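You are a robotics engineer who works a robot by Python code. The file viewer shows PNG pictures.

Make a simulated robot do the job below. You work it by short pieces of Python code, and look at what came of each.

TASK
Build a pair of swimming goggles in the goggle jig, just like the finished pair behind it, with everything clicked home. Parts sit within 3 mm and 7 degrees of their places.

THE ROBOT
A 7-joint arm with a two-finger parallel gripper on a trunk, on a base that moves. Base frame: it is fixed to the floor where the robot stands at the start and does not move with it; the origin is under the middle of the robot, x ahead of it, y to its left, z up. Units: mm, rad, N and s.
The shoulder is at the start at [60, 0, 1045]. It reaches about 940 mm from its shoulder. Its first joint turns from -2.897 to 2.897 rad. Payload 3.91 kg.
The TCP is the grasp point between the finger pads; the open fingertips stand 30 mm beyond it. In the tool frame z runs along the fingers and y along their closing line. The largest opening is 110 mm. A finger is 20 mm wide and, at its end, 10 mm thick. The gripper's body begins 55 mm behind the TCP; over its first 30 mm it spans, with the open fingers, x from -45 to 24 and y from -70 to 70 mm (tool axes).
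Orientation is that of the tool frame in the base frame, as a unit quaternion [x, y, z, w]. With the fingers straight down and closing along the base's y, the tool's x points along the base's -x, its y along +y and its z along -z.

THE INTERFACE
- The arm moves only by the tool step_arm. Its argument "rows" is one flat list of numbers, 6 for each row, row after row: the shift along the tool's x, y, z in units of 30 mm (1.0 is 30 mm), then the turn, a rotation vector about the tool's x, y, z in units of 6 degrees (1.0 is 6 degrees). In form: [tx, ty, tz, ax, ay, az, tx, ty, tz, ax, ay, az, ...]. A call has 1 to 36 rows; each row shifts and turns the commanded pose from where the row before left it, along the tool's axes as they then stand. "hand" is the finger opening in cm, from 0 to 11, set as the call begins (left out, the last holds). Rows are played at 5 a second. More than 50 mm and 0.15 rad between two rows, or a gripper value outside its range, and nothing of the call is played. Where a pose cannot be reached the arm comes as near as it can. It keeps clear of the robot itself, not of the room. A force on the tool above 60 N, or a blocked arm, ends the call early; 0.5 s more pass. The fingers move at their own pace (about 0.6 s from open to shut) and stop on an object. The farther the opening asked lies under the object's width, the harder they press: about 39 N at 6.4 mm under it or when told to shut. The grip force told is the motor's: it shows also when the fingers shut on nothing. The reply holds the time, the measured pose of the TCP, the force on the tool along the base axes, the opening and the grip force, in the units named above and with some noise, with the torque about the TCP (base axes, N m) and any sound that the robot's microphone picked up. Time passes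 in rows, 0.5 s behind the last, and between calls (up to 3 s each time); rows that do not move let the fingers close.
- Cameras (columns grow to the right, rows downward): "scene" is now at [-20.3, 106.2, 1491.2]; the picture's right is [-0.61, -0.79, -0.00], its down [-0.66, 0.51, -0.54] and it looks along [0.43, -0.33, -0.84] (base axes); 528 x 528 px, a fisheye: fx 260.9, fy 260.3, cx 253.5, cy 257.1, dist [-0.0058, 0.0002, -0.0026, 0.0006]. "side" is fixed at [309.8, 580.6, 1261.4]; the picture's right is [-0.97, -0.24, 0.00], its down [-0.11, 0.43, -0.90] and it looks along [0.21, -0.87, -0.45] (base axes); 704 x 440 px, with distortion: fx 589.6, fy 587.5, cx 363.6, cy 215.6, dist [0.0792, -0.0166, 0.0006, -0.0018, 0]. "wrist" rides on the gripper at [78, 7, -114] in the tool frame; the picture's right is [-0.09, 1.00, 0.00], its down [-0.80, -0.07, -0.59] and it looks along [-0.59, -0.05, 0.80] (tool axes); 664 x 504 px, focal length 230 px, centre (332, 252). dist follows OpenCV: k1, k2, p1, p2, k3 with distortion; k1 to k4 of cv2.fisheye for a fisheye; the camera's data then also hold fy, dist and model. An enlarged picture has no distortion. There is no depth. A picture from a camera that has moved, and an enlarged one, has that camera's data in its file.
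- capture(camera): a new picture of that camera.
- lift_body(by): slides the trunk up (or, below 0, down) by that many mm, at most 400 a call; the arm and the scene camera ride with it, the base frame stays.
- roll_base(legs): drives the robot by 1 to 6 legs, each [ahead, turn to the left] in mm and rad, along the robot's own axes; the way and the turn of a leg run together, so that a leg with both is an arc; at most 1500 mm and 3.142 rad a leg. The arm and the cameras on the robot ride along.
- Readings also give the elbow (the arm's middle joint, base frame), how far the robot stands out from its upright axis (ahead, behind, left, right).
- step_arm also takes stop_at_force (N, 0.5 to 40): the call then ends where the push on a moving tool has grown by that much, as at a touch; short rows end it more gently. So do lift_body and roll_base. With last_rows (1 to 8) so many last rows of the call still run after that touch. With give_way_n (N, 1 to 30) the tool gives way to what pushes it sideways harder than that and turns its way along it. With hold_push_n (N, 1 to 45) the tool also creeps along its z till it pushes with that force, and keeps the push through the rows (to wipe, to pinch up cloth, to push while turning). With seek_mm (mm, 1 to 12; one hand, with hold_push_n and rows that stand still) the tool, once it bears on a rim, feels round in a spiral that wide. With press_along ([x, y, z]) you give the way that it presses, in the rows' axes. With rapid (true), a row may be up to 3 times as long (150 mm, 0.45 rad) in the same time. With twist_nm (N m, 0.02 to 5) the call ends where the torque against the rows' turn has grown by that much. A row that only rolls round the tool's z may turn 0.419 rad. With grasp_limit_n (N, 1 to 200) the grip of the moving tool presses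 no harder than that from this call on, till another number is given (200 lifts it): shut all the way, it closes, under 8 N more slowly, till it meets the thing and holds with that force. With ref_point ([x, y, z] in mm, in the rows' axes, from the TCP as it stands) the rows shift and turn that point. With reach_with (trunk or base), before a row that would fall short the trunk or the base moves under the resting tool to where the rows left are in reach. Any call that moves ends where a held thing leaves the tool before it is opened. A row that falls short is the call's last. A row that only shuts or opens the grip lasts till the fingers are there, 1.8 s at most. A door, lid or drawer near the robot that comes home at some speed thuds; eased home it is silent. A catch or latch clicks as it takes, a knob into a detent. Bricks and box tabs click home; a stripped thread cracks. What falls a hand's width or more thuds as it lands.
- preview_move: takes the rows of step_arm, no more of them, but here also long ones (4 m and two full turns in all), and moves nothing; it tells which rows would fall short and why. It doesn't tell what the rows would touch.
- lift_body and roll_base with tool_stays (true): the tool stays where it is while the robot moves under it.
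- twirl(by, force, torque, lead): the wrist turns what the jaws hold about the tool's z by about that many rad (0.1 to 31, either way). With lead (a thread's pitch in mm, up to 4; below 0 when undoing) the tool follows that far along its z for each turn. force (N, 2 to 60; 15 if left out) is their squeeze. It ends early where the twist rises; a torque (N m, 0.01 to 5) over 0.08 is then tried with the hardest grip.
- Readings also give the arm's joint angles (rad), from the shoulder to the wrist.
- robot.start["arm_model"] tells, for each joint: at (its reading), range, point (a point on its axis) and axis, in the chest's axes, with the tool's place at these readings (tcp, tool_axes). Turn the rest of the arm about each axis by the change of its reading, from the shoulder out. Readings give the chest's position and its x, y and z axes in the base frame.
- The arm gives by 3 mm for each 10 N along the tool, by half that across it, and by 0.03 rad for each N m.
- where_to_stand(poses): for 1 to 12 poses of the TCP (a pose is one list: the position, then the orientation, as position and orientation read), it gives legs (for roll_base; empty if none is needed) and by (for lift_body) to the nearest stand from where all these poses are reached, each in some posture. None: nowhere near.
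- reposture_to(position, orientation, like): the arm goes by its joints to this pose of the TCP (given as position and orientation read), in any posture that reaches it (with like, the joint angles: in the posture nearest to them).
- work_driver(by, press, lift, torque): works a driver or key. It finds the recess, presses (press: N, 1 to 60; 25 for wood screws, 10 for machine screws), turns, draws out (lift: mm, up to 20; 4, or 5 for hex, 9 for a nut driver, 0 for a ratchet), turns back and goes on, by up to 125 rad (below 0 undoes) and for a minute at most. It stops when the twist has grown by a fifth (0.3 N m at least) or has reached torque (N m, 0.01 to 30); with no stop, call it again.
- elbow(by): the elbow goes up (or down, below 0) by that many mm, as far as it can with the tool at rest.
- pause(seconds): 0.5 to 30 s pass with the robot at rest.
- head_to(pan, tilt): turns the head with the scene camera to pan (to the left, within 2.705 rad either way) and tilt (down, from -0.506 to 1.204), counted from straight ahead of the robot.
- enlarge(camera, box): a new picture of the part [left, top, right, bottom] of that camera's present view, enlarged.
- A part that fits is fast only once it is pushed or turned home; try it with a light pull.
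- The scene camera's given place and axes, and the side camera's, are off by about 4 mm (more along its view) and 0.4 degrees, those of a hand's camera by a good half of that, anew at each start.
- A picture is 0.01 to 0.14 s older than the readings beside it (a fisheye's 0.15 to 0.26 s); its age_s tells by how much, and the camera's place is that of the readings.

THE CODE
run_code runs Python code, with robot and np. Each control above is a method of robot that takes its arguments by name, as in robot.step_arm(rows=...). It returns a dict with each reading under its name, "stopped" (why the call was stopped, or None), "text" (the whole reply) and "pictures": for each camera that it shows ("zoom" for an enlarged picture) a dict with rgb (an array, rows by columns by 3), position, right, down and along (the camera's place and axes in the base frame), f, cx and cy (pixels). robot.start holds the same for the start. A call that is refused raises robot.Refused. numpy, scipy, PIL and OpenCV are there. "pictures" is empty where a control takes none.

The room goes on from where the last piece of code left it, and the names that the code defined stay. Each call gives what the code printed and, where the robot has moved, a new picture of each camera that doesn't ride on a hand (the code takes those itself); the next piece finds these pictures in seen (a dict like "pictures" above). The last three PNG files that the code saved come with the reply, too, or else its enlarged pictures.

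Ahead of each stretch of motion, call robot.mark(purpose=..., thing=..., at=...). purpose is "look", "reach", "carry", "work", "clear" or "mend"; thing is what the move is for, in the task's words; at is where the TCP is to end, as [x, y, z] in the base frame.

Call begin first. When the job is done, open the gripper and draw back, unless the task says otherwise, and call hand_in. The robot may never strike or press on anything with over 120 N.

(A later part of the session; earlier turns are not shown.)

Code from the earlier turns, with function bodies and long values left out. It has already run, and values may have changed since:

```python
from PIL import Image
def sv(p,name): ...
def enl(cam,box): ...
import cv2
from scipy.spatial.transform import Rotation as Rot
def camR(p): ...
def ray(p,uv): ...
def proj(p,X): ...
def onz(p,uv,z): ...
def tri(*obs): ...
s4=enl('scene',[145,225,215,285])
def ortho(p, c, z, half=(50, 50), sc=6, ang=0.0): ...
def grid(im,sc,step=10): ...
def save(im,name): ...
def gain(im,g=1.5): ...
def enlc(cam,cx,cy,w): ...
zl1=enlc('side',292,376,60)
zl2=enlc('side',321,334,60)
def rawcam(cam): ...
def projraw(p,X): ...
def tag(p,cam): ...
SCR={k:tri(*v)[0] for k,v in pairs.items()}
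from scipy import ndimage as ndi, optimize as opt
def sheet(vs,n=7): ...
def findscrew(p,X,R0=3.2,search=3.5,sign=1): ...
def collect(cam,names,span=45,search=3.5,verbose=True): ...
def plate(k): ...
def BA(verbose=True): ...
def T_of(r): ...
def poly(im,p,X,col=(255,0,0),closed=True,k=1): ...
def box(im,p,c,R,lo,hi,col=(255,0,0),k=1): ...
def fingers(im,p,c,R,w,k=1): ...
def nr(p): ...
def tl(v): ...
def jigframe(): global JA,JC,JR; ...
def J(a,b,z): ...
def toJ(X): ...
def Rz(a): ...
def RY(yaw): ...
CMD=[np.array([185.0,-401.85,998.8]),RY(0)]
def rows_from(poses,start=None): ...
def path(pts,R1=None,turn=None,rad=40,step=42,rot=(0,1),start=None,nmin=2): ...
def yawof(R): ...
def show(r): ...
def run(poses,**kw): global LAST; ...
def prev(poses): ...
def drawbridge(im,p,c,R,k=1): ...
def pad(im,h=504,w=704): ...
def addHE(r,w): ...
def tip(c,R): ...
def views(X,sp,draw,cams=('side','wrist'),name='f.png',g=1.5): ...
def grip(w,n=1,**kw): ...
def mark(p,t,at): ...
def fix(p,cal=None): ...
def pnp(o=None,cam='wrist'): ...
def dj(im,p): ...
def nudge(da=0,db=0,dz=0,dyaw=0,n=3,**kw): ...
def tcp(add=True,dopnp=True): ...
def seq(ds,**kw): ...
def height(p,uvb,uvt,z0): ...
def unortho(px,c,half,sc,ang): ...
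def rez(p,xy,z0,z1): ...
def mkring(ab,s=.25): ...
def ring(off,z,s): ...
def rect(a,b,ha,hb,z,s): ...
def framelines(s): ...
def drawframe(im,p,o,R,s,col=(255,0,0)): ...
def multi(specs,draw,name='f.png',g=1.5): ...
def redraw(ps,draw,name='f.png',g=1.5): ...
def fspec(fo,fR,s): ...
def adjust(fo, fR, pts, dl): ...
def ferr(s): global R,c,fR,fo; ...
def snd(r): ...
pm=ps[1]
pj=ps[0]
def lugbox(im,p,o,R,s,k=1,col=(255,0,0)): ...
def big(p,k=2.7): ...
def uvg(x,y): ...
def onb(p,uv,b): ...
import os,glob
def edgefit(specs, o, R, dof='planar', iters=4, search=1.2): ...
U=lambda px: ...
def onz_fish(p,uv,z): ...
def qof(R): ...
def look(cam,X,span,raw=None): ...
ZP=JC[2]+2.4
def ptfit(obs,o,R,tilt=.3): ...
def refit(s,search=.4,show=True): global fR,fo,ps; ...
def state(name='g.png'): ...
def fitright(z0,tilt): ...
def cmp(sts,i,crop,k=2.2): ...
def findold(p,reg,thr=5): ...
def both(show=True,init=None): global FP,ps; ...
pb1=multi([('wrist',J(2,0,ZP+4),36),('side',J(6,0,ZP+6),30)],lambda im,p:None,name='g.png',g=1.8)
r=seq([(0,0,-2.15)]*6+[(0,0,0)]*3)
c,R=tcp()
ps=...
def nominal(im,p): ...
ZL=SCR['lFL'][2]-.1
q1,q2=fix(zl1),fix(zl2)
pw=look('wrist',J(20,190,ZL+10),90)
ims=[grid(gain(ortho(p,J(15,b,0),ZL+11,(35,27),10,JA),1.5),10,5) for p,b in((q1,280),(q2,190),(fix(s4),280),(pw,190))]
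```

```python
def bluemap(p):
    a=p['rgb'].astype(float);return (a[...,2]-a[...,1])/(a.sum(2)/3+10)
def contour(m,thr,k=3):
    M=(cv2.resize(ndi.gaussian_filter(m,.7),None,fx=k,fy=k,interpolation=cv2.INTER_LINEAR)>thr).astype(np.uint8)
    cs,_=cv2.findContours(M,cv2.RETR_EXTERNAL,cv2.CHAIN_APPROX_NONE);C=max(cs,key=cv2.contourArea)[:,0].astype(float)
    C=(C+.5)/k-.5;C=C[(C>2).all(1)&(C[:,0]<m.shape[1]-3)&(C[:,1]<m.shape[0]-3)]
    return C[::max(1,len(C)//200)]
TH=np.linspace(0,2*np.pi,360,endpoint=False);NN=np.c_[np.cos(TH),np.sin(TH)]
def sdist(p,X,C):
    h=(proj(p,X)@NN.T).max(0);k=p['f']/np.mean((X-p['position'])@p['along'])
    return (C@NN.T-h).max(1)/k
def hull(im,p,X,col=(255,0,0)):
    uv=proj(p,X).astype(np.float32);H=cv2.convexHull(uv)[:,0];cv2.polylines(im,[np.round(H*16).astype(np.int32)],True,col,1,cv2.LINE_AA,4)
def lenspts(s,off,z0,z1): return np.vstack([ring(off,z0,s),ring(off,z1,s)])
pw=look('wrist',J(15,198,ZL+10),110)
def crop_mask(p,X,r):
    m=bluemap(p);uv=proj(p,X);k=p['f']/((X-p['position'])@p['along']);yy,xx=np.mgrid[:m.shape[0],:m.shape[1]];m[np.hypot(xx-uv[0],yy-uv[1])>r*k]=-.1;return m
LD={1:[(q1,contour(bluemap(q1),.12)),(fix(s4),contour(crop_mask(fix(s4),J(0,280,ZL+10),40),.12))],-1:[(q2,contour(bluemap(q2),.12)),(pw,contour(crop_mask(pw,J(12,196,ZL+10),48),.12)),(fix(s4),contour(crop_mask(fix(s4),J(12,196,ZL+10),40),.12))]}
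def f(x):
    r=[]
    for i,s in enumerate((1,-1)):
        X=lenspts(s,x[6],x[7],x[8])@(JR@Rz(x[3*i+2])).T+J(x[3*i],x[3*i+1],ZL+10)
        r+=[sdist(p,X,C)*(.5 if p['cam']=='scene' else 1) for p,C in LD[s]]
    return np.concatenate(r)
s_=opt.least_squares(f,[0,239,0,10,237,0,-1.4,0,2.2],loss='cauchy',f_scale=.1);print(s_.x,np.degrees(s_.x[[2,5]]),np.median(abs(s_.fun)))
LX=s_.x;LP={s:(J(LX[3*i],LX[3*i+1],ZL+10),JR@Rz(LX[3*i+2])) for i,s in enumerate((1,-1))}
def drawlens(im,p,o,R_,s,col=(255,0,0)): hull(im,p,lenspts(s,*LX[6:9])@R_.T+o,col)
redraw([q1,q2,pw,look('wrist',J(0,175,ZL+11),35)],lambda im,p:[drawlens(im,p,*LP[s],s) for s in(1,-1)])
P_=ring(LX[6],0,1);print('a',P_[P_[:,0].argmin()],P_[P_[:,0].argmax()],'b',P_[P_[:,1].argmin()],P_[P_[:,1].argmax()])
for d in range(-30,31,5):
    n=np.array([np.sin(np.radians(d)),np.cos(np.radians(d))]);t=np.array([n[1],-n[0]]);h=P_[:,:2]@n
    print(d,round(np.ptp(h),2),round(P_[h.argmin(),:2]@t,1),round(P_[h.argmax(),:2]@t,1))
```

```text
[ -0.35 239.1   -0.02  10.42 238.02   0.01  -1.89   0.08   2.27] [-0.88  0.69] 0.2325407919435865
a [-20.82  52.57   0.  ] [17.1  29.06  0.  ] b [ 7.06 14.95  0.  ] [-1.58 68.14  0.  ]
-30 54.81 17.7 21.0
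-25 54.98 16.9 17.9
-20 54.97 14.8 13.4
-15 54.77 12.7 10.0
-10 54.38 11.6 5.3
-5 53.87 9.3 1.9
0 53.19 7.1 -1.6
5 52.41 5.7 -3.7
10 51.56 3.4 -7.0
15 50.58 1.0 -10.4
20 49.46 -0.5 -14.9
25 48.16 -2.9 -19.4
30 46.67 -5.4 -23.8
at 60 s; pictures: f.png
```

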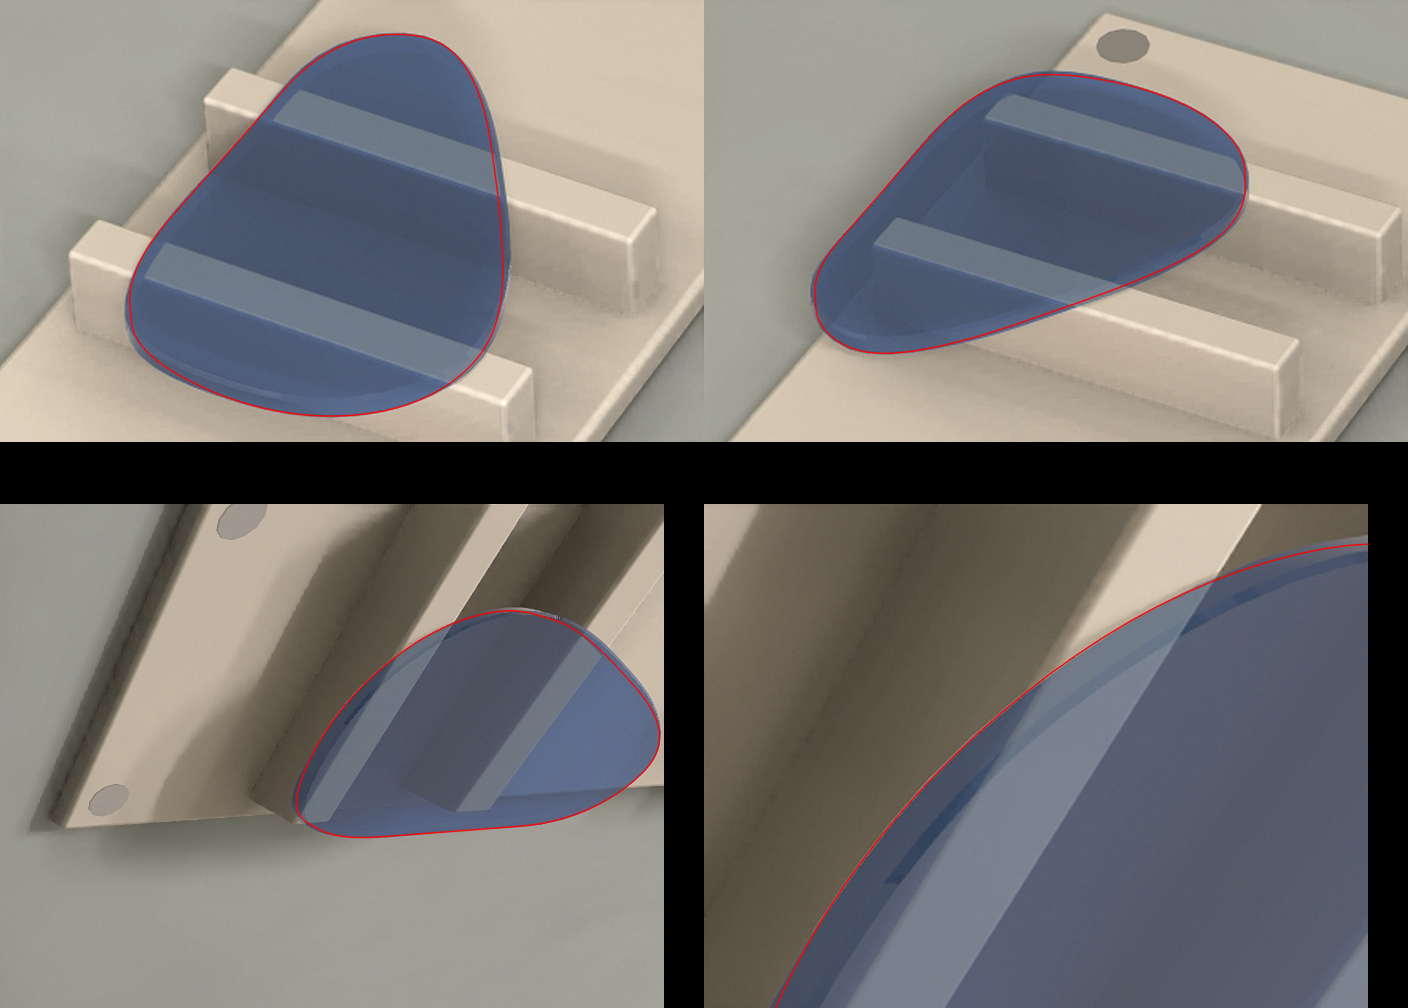

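```python
def f(x,w=.15):
    r=[]
    for i,s in enumerate((1,-1)):
        X=lenspts(s,x[6],x[7],x[8])@(JR@Rz(x[3*i+2]/50)).T+J(x[3*i],x[3*i+1],ZL+10)
        r+=[sdist(p,X,C)*(w if p['cam']=='scene' else 1) for p,C in LD[s]]
    return np.concatenate(r)
LD={1:[(q1,contour(bluemap(q1),.05))],-1:[(q2,contour(bluemap(q2),.05)),(pw,contour(crop_mask(pw,J(12,196,ZL+10),48),.03))]}
def lum(p):
    a=p['rgb'].astype(float);return a[...,2]-a[...,0]
LD={1:[(q1,contour(lum(q1),8))],-1:[(q2,contour(lum(q2),8)),(pw,contour(lum(pw),5))]}
s_=opt.least_squares(f,[0,239,0,10,238,0,-1.3,.8,1.8],loss='soft_l1',f_scale=.1);print(s_.x,np.degrees(s_.x[[2,5]]/50),np.median(abs(s_.fun)))
LX=s_.x;LP={s:(J(LX[3*i],LX[3*i+1],ZL+10),JR@Rz(LX[3*i+2]/50)) for i,s in enumerate((1,-1))}
def dd(im,p):
    for s in(1,-1):
        drawlens(im,p,*LP[s],s)
        for p_,C in LD[s]:
            if p_ is p:
                for u in C[::3]: cv2.circle(im,(int(round(u[0])),int(round(u[1]))),1,(255,255,0),-1)
redraw([q1,q2,pw,fix(s4)],dd)
```

```text
[ -0.25 239.04  -0.58  10.29 238.14   0.68  -1.47   0.33   2.02] [-0.66  0.78] 0.10921198205048421
at 60 s; pictures: f.png
```

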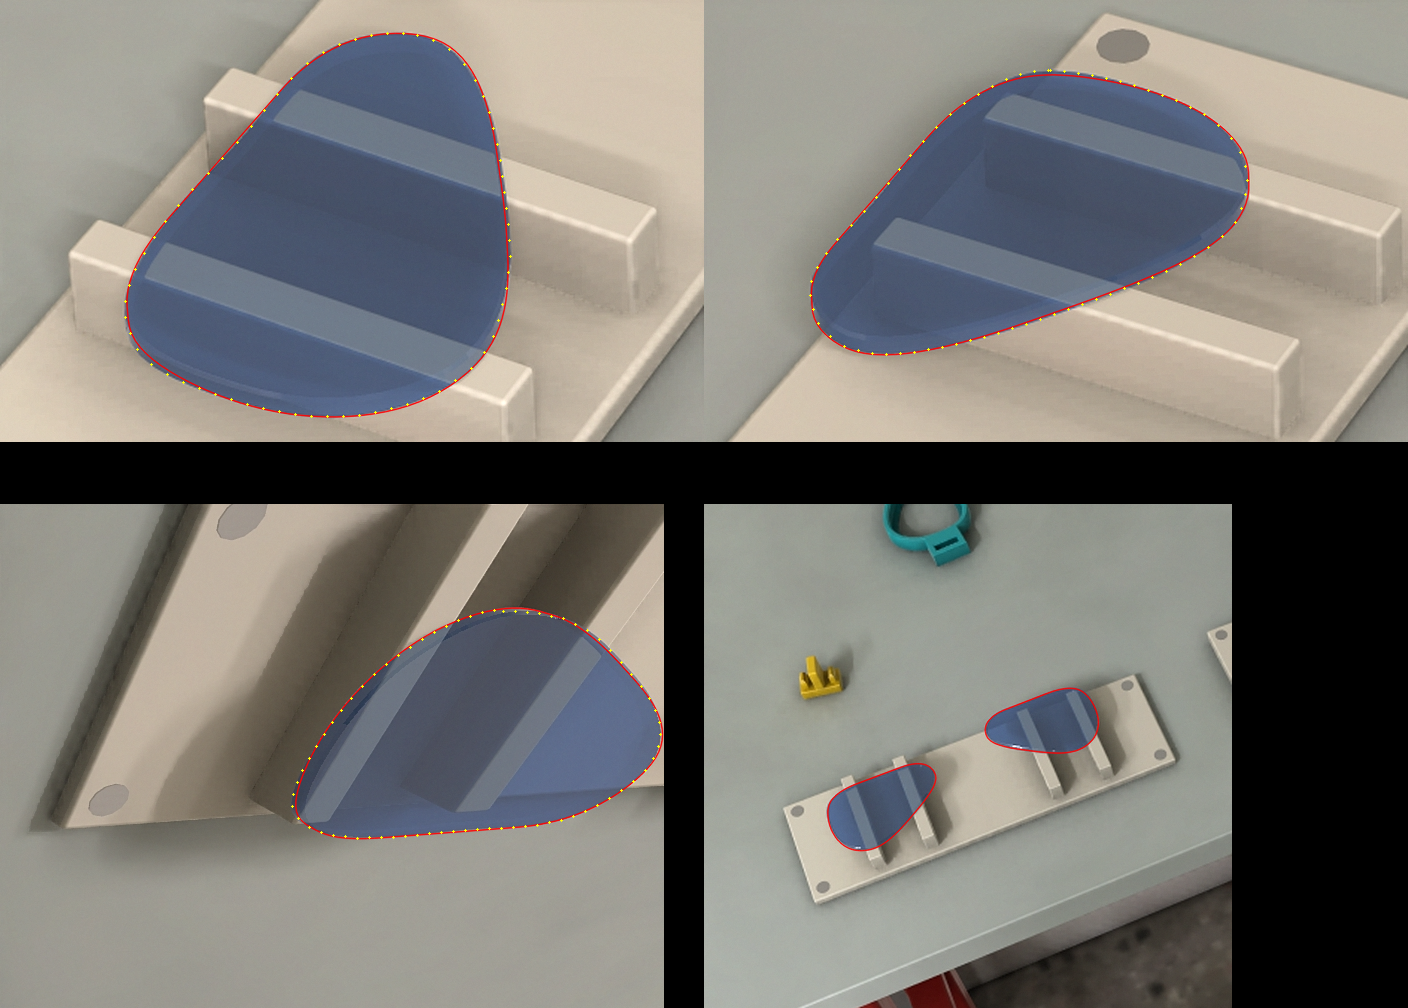

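```python
LA,LB=-1.85,46.5
off=np.array([-.2,.6,.2])
s=-1
g=LP[s][0]+LP[s][1]@[LA,s*LB,30.4];gy=np.arctan2(LP[s][1][1,0],LP[s][1][0,0])+np.pi/2
mark('reach','right lens',g)
r=run(path([CMD[0]+[0,0,62],g+[0,0,50]-off,g+[0,0,9]-off],RY(gy),rad=28,rot=(.22,.92),step=32),hand=5.2)
print(snd(r));c,R=tcp();print('tip rel',LP[s][1].T@(c-g))
pnp(cam='scene')
ps=[look('side',J(0,45,ZP+6),75),look('side',J(0,-45,ZP+6),75),look('side',J(6,0,ZP+6),30),look('scene',J(0,0,ZP+6),75)];psrest=ps
redraw(ps,nominal)
```

```text
t 63.7 stop None pos [519.5 -28.7 802. ] J [  9.85 192.34 772.  ] yaw 79.70 err [0.7  1.16 0.16] [-0.15  0.18  0.07] F [0.4, 0.9, 0.2] T [0.01, 0.0, 0.0] w 52.0 0.0 q [-2.529, -1.148, -1.957, 2.295, -1.475, 1.016, -0.115]
    {"joints allow a turn about the tool's z of": [3.316, -2.793]}
[]
pnp 4 [-0.87  0.33  0.07] [ 0.01 -0.    0.1 ] cost 2.1
tip rel [0.91 0.09 8.67]
pnp 9 [-0.1   0.23 -0.1 ] [-0.    0.01  0.01] cost 1.8
at 64 s; pictures: scene, side, f.png
```

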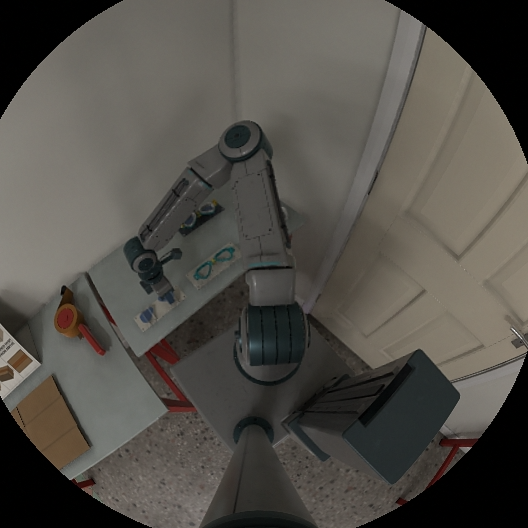

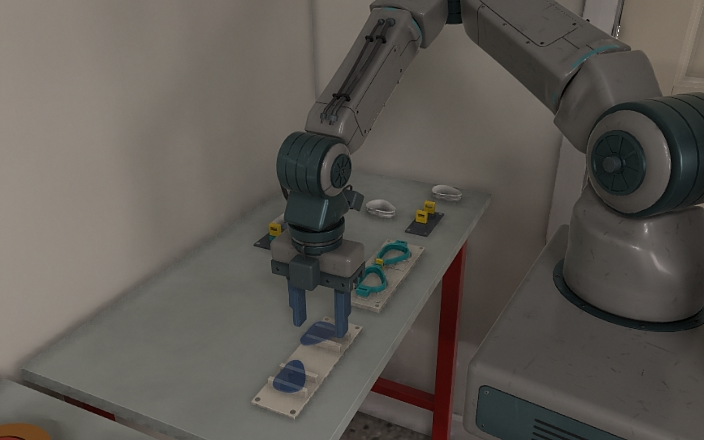

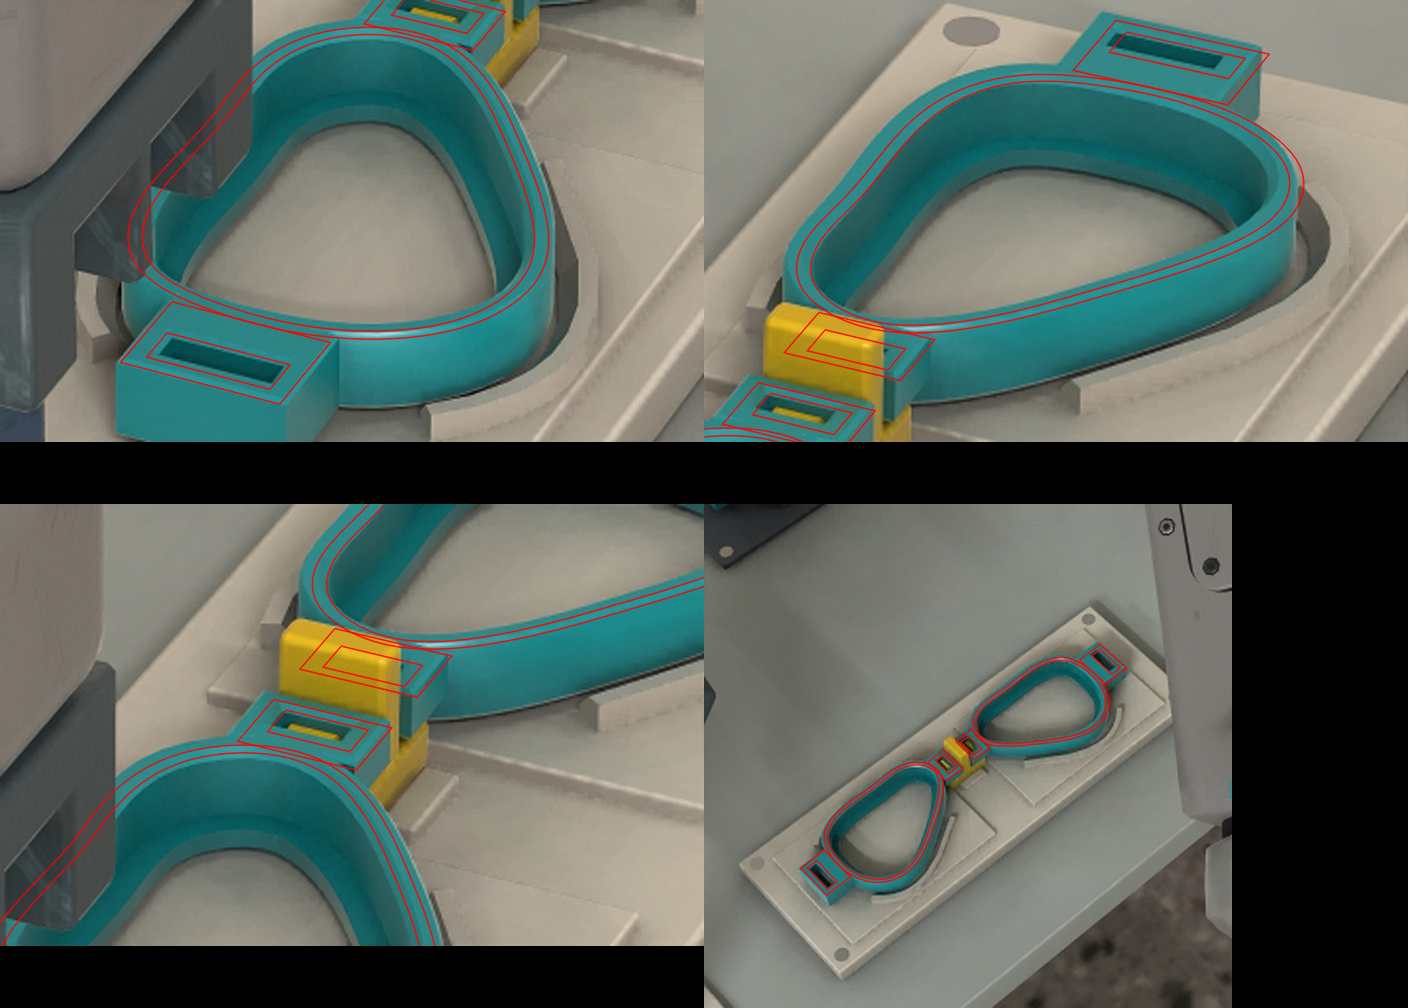

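```python
import io,contextlib
def score_pose(specs,G,o,R_):
    tot=0
    for (p,Ls),g in zip(specs,G):
        for X,T in Ls:
            uv=proj(p,X@R_.T+o);d=proj(p,(X+T*.05)@R_.T+o)-uv;n=np.c_[d[:,1],-d[:,0]];n/=np.linalg.norm(n,axis=1)[:,None]+1e-9
            gx=ndi.map_coordinates(g[0],[uv[:,1],uv[:,0]],order=1);gy=ndi.map_coordinates(g[1],[uv[:,1],uv[:,0]],order=1)
            tot+=np.sum(np.sqrt(np.minimum(abs(gx*n[:,0]+gy*n[:,1]),4)))*(.4 if p['cam']=='scene' else 1)
    return tot
def samp(L,ds=1.):
    L=np.vstack([L,L[:1]]);s=np.r_[0,np.cumsum(np.linalg.norm(np.diff(L,axis=0),axis=1))];t=np.arange(.4,s[-1],ds)
    I=lambda t:np.stack([np.interp(t,s,L[:,k]) for k in range(3)],1)
    return I(t),(I(t+.05)-I(t))/.05
def robustframe(pics,s,z=.6,rng=(1.2,1.2,1.3,1.5,1.2,1.2)):
    pics=[p for p in pics if p is not None]
    S=[samp(L) for L in framelines(s)];S=[(np.vstack([a for a,b in S]),np.vstack([b for a,b in S]))]
    specs=[(p,S) for p in pics];G=[[ndi.gaussian_filter(p['rgb'][...,1].astype(float),1.3,order=o) for o in((0,1),(1,0))] for p in pics]
    m=np.array([0,s*45,9.])
    def ap(x):
        R_=JR@Rot.from_rotvec(np.radians(x[3:])).as_matrix();return J(.4+x[0],s*45+x[1],ZP+9+z+x[2])-R_@m,R_
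    d=opt.differential_evolution(lambda x:-score_pose(specs,G,*ap(x)),[(-a,a) for a in rng],popsize=14,maxiter=70,tol=1e-3,seed=1,polish=False)
    with contextlib.redirect_stdout(io.StringIO()) as f_: o,R_=edgefit([(p,framelines(s)) for p in pics],*ap(d.x),dof='6',search=.3,iters=3)
    print('frame',s,f_.getvalue().strip(),'| heights nose/mid/temple',np.array([(o+R_@[a,s*b,0])[2]-ZP for a,b in((6.6,7),(0,45),(0,80))]))
    return o,R_
pw=look('wrist',J(0,25,ZP+6),130)
FP={1:robustframe([psrest[0],psrest[2],psrest[3],pw],1),-1:robustframe([psrest[1],psrest[2],psrest[3]],-1)}
w=tag(rawcam('wrist'),'wrist');save(w['rgb'],'w.png')
redraw(psrest,lambda im,p:[drawframe(im,p,*FP[s],s) for s in(1,-1)])
```

```text
frame 1 fit: n 518 inliers 518 at [ -0.72  -0.84 758.77] rot [ 0.39  1.51 -0.8 ] | heights nose/mid/temple [-0.56 -0.13  0.1 ]
frame -1 fit: n 421 inliers 421 at [  0.77  -0.01 759.4 ] rot [ 0.41  0.91 -1.79] | heights nose/mid/temple [ 0.04 -0.12 -0.36]
at 64 s; pictures: w.png, f.png
```

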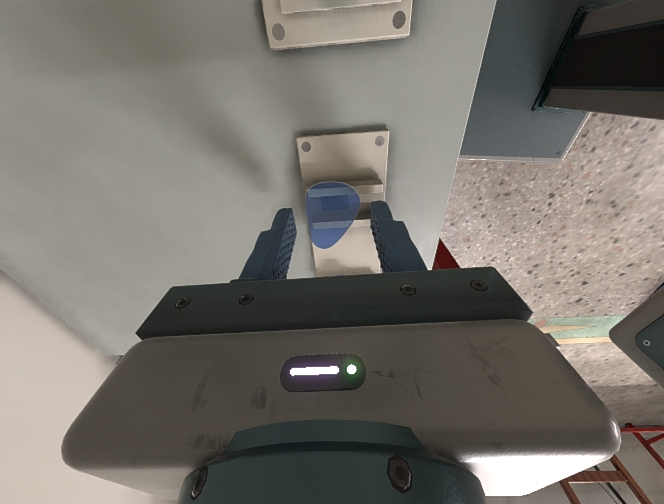

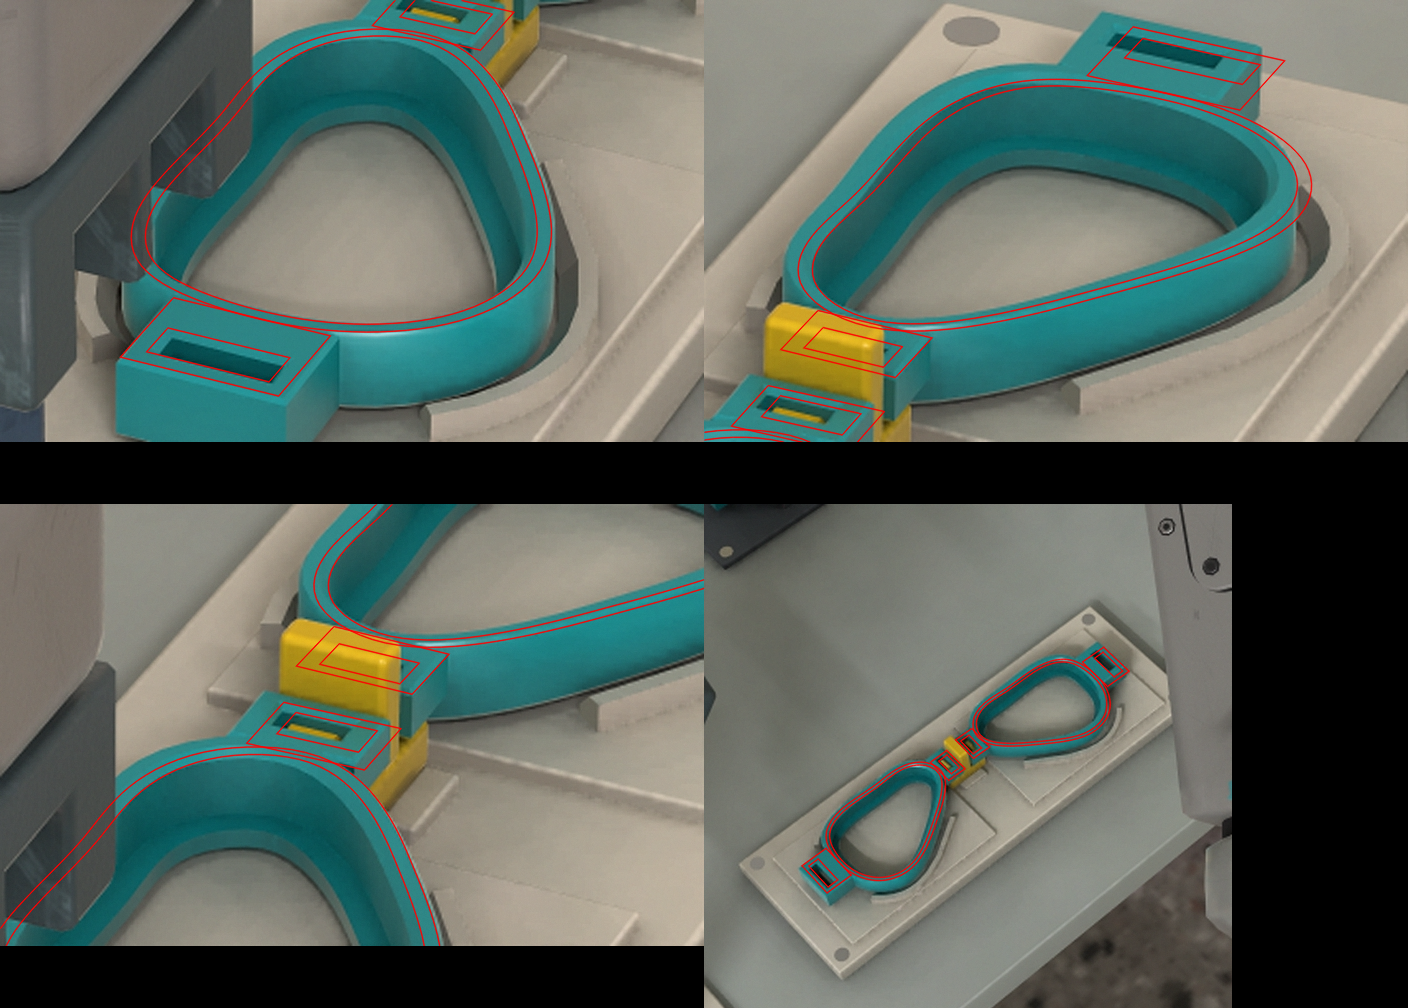

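```python
def cropk(p,x,y,w,h,k,g=1.7): return cv2.resize(gain(p['rgb'],g)[y:y+h,x:x+w],None,fx=k,fy=k,interpolation=cv2.INTER_CUBIC)
old=None
for fn in glob.glob('pics/*_zoom.png'):
    n=int(fn[5:].split('_')[0])
    if 440<n<490:
        im=Image.open(fn)
        if im.size==(704,442):
            a=np.array(im.convert('RGB'));e=np.abs(a[300:,450:].astype(float)-pj['rgb'][300:,450:]).mean();print(n,e)
            if old is None or e<old[0]: old=(e,a)
A=cropk(psrest[2],260,100,190,190,3.6);B=cropk({'rgb':old[1]},180,100,190,190,3.6);C=cropk(pm,200,100,190,190,3.6);D=cropk(pb1[1],260,100,190,190,3.6)
save(sheet([A,B,C,D],2),'g.png')
```

```text
474 6.223965842297882
456 4.160742671250601
at 64 s; pictures: g.png
```

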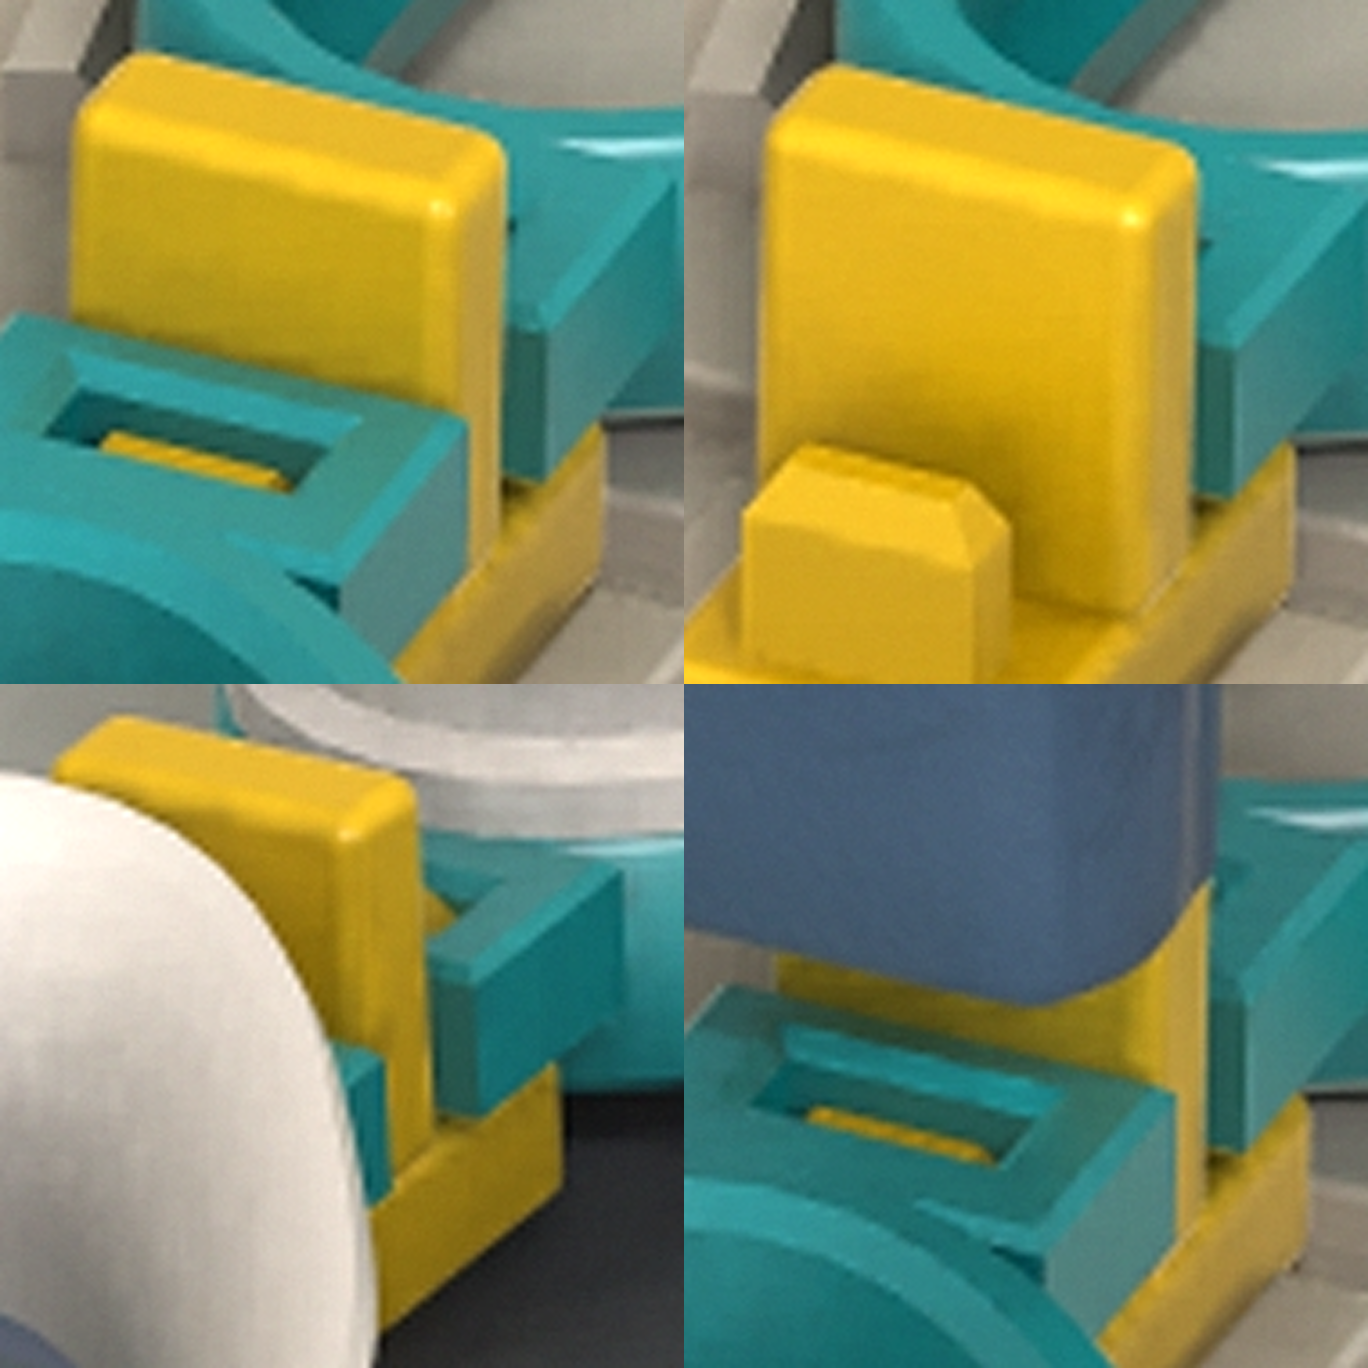

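```python
r=seq([(-.6,0,-3),(-.3,0,-3),(0,0,-1.3),(0,0,-.7),(0,0,-.6)],stop_at_force=2.5)
c,R=tcp();print('tip rel',LP[s][1].T@(c-g),'tip over rail',tip(c,R)[2]-ZL-10)
ps=multi([('side',g+[0,0,-28],70),('wrist',g+[0,0,-29],80)],lambda im,p:(drawlens(im,p,*LP[s],s),fingers(im,p,c,R,52)))
```

```text
t 65.0 stop None pos [517.7 -30.  792.9] J [  8.34 190.72 762.9 ] yaw 79.61 err [-0.21 -0.32 -0.34] [-0.07  0.09 -0.02] F [-0.3, -0.7, 1.3] T [0.03, 0.04, 0.01] w 52.0 0.0 q [-2.536, -1.161, -1.976, 2.295, -1.499, 1.009, -0.105]
    {"joints allow a turn about the tool's z of": [3.142, -2.793]}
pnp 4 [-1.24 -1.03  1.52] [-0.02  0.    0.09] cost 6.0
tip rel [ 0.31 -1.31  0.28] tip over rail 0.6794719826101527
at 65 s; pictures: scene, side, f.png
```

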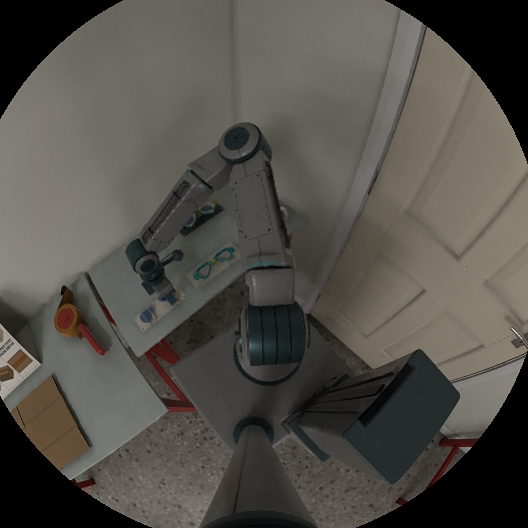

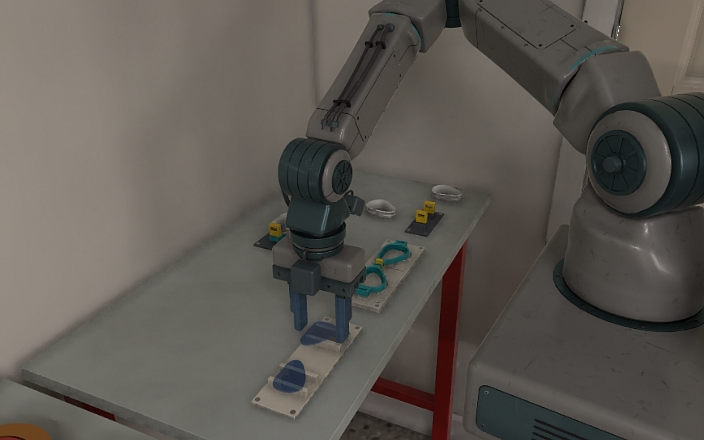

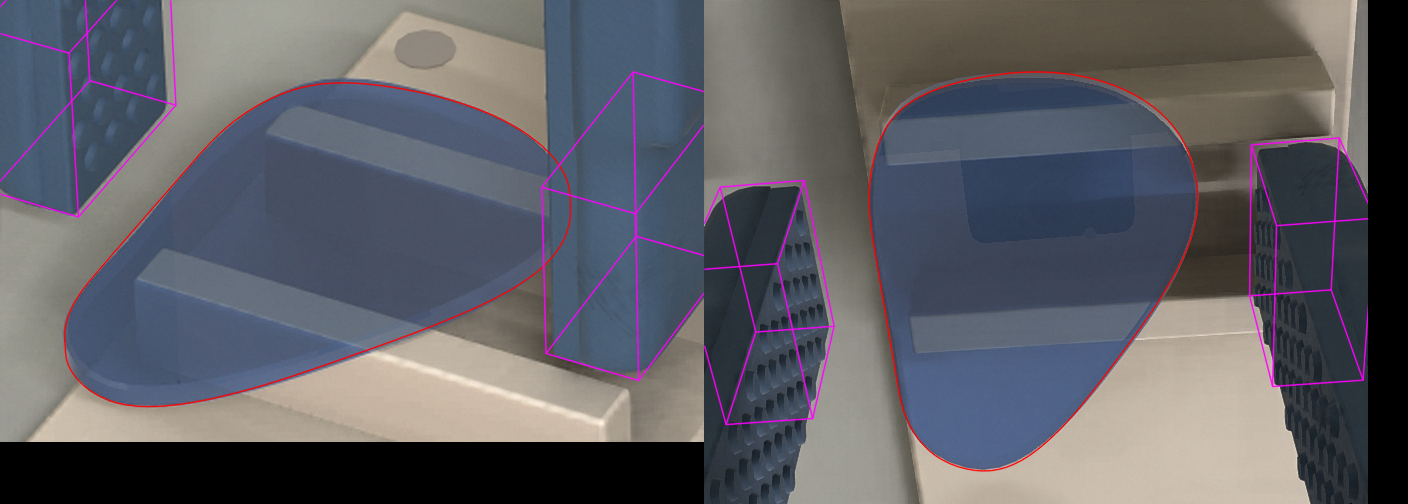

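```python
r=seq([(0,0,-.25),(0,0,0),(0,0,0),(0,0,0)],hand=0,grasp_limit_n=14)
c,R=tcp();print('tip rel',LP[s][1].T@(c-g),'tip over rail',tip(c,R)[2]-ZL-10)
ps=multi([('side',g+[0,0,-28],70),('wrist',g+[0,0,-29],80)],lambda im,p:(drawlens(im,p,*LP[s],s),))
```

```text
t 66.9 stop None pos [519.2 -30.3 794.1] J [  9.87 190.71 764.1 ] yaw 79.45 err [ 1.29 -0.62  1.11] [ 0.09  0.07 -0.18] F [-0.3, -0.5, 2.9] T [-0.01, 0.03, -0.02] w 37.7 11.1 q [-2.534, -1.161, -1.976, 2.295, -1.497, 1.005, -0.103]
    {'mean force': [-0.67, -0.31, 3.54], "joints allow a turn about the tool's z of": [3.142, -2.793]}
pnp 4 [ 0.07 -0.83  1.7 ] [-0.02 -0.04  0.04] cost 4.2
tip rel [ 0.21 -0.63 -0.19] tip over rail 0.20624221687353383
at 67 s; pictures: scene, side, f.png
```

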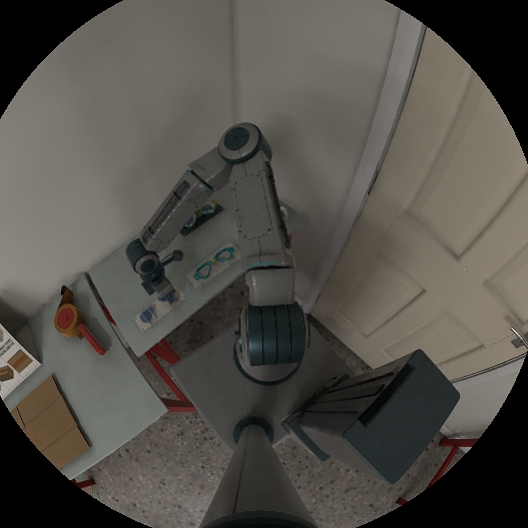

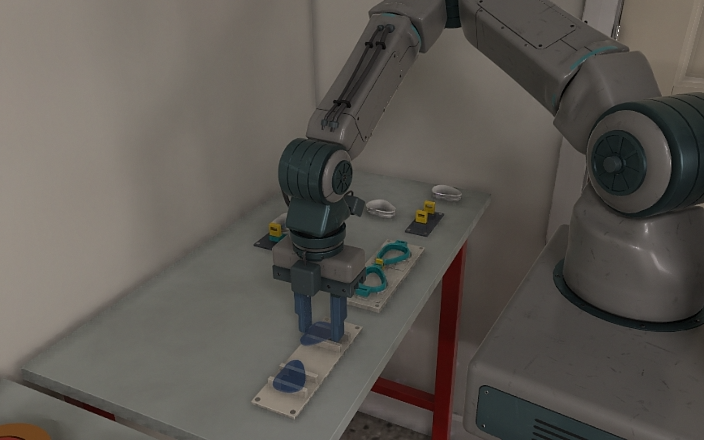

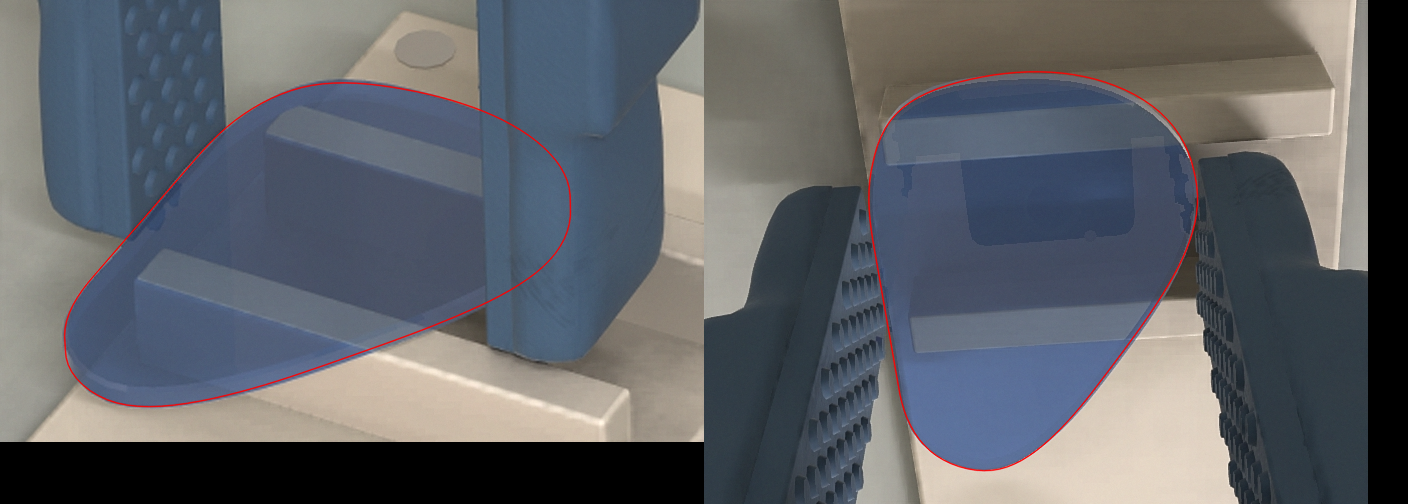

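```python
held=(R.T@(LP[s][0]-c),R.T@LP[s][1])
def tool_for(o,R_):
    Rt=R_@held[1].T;Rt=RY(yawof(Rt));m=np.array([0,s*45,0.])
    return o+R_@m-Rt@(held[0]+held[1]@m),Rt
FP={-1:(J(.7,.3,ZP+.6),JR@Rz(np.radians(.3))),1:(J(.6,.3,ZP+.6),JR@Rz(np.radians(.3)))}
tg,Rt=tool_for(FP[s][0]+[0,0,9],FP[s][1])
off=np.array([.3,.5,.2])
mark('carry','right lens',tg)
r=run(path([CMD[0]+[0,0,38],tg+[0,0,32]-off,tg+[0,0,4]-off],Rt,rad=22,step=36))
c,R=tcp();lo,lR=c+R@held[0],R@held[1];print(toJ(lo),np.degrees(Rot.from_matrix(JR.T@lR).as_rotvec()))
def lspec(s): return [('wrist',J(6.6,s*12,ZP+9),42),('wrist',J(0,s*72,ZP+9),45),('side',J(0,s*43,ZP+9),70),('wrist',J(0,s*45,ZP+9),105)]
ps=multi(lspec(s),lambda im,p:(drawlens(im,p,lo,lR,s,(255,255,0)),drawframe(im,p,*FP[s],s)))
```

```text
t 69.4 stop None pos [ 462.1 -261.5  803. ] J [ -1.47 -47.16 773.  ] yaw 79.04 err [-0.48  0.29  0.19] [-0.1  -0.23  0.05] F [-0.2, 0.5, -0.5] T [-0.02, -0.03, 0.02] w 37.7 11.6 q [-1.892, -1.121, -1.977, 2.274, -1.452, 0.983, -0.782]
    {"joints allow a turn about the tool's z of": [4.014, -2.094]}
pnp 3 [-0.18  0.32  0.44] [-0.02 -0.04 -0.04] cost 1.0
[ -0.22  -0.57 772.54] [-0.15 -0.33  0.31]
at 69 s; pictures: scene, side, f.png
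```

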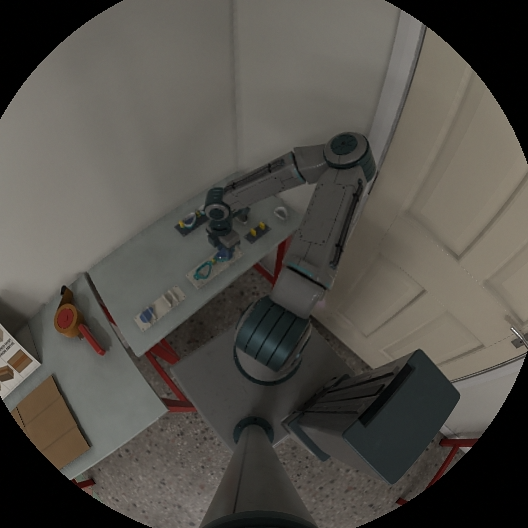

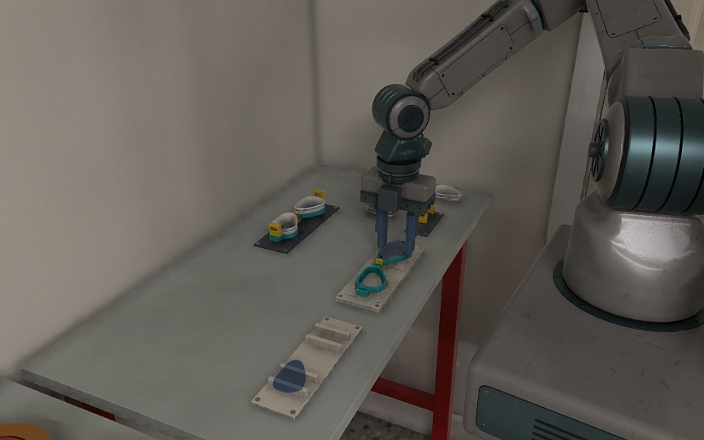

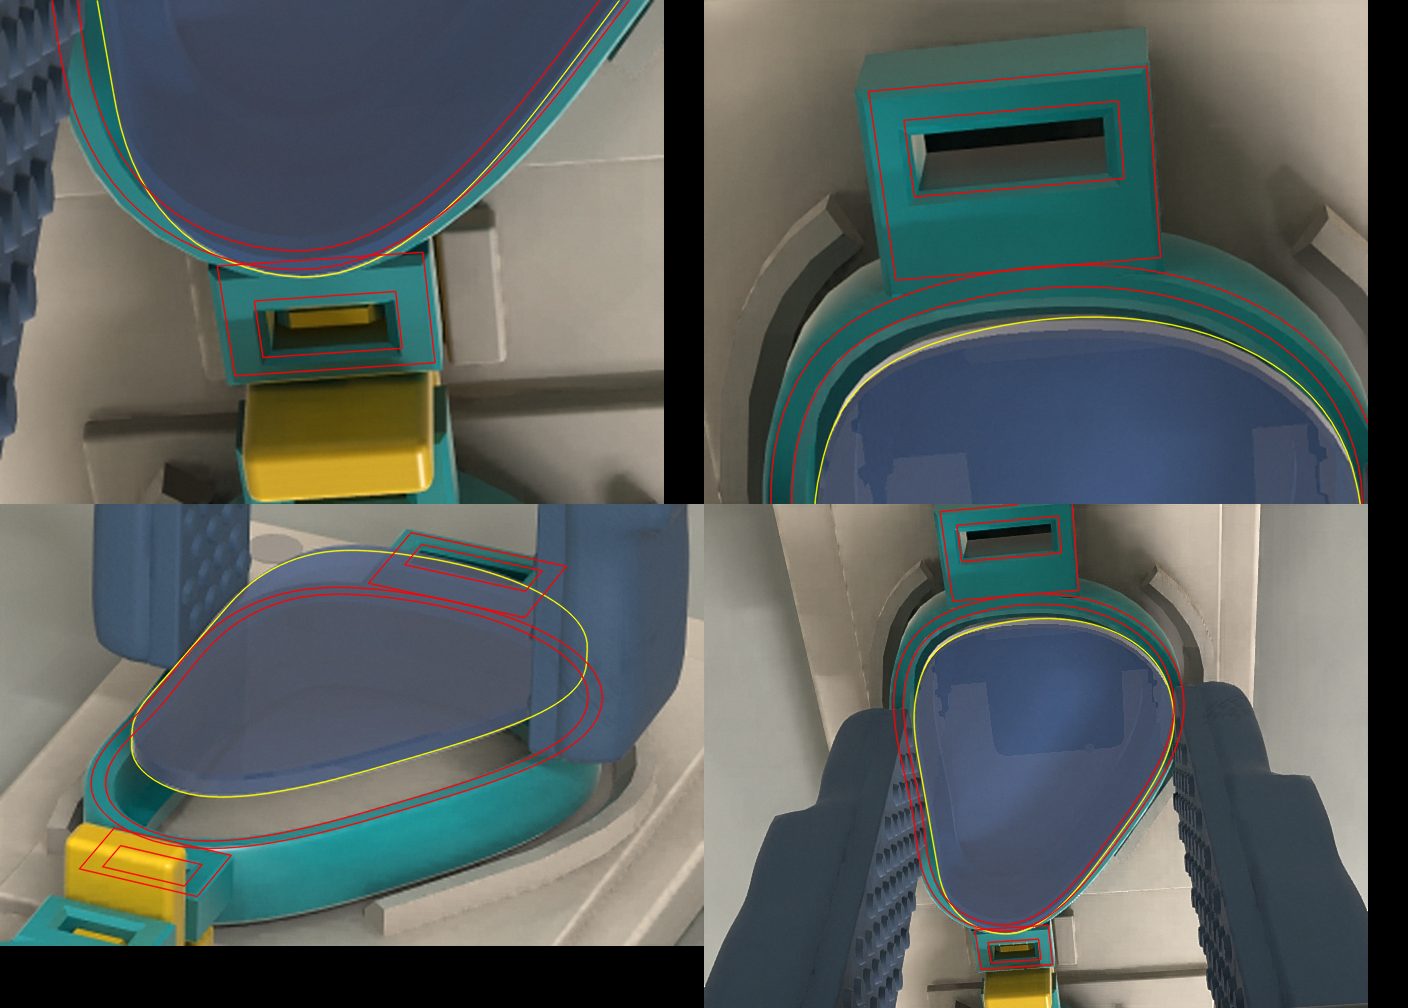

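```python
def lugs(s): return framelines(s)[2:]
o_,R_=ptfit([((6.6,-7,9),ps[0],(328,333)),((-.4,-79.44,9),ps[1],(1011-704,157)),((-.4,-79.44,9),ps[2],(470,565-504)),((0.07,-3.3,9),ps[2],(194,894-504))],*FP[s],tilt=1)
print(toJ(o_),np.degrees(Rot.from_matrix(JR.T@R_).as_rotvec()))
o_,R_=edgefit([(p,lugs(s)) for p in ps[:3]],o_,R_,dof='4',search=.25)
print('heights',np.array([(o_+R_@[a,s*b,0])[2]-ZP for a,b in((6.6,7),(0,45),(0,80))]))
FP[s]=(o_,R_);m=np.array([0,s*45,0.]);d=JR.T@(o_+R_@(m+[0,0,9])-(lo+lR@m));print(d)
redraw(ps,lambda im,p:(drawframe(im,p,*FP[s],s)))
```

```text
cost 0.3900938408449319
[  0.78   0.68 760.22] [0.   0.04 0.4 ]
fit: n 245 inliers 245 at [  0.75   0.63 760.35] rot [0.   0.04 0.54]
heights [1.14 1.14 1.14]
[ 1.16  1.2  -3.32]
at 69 s; pictures: f.png
```

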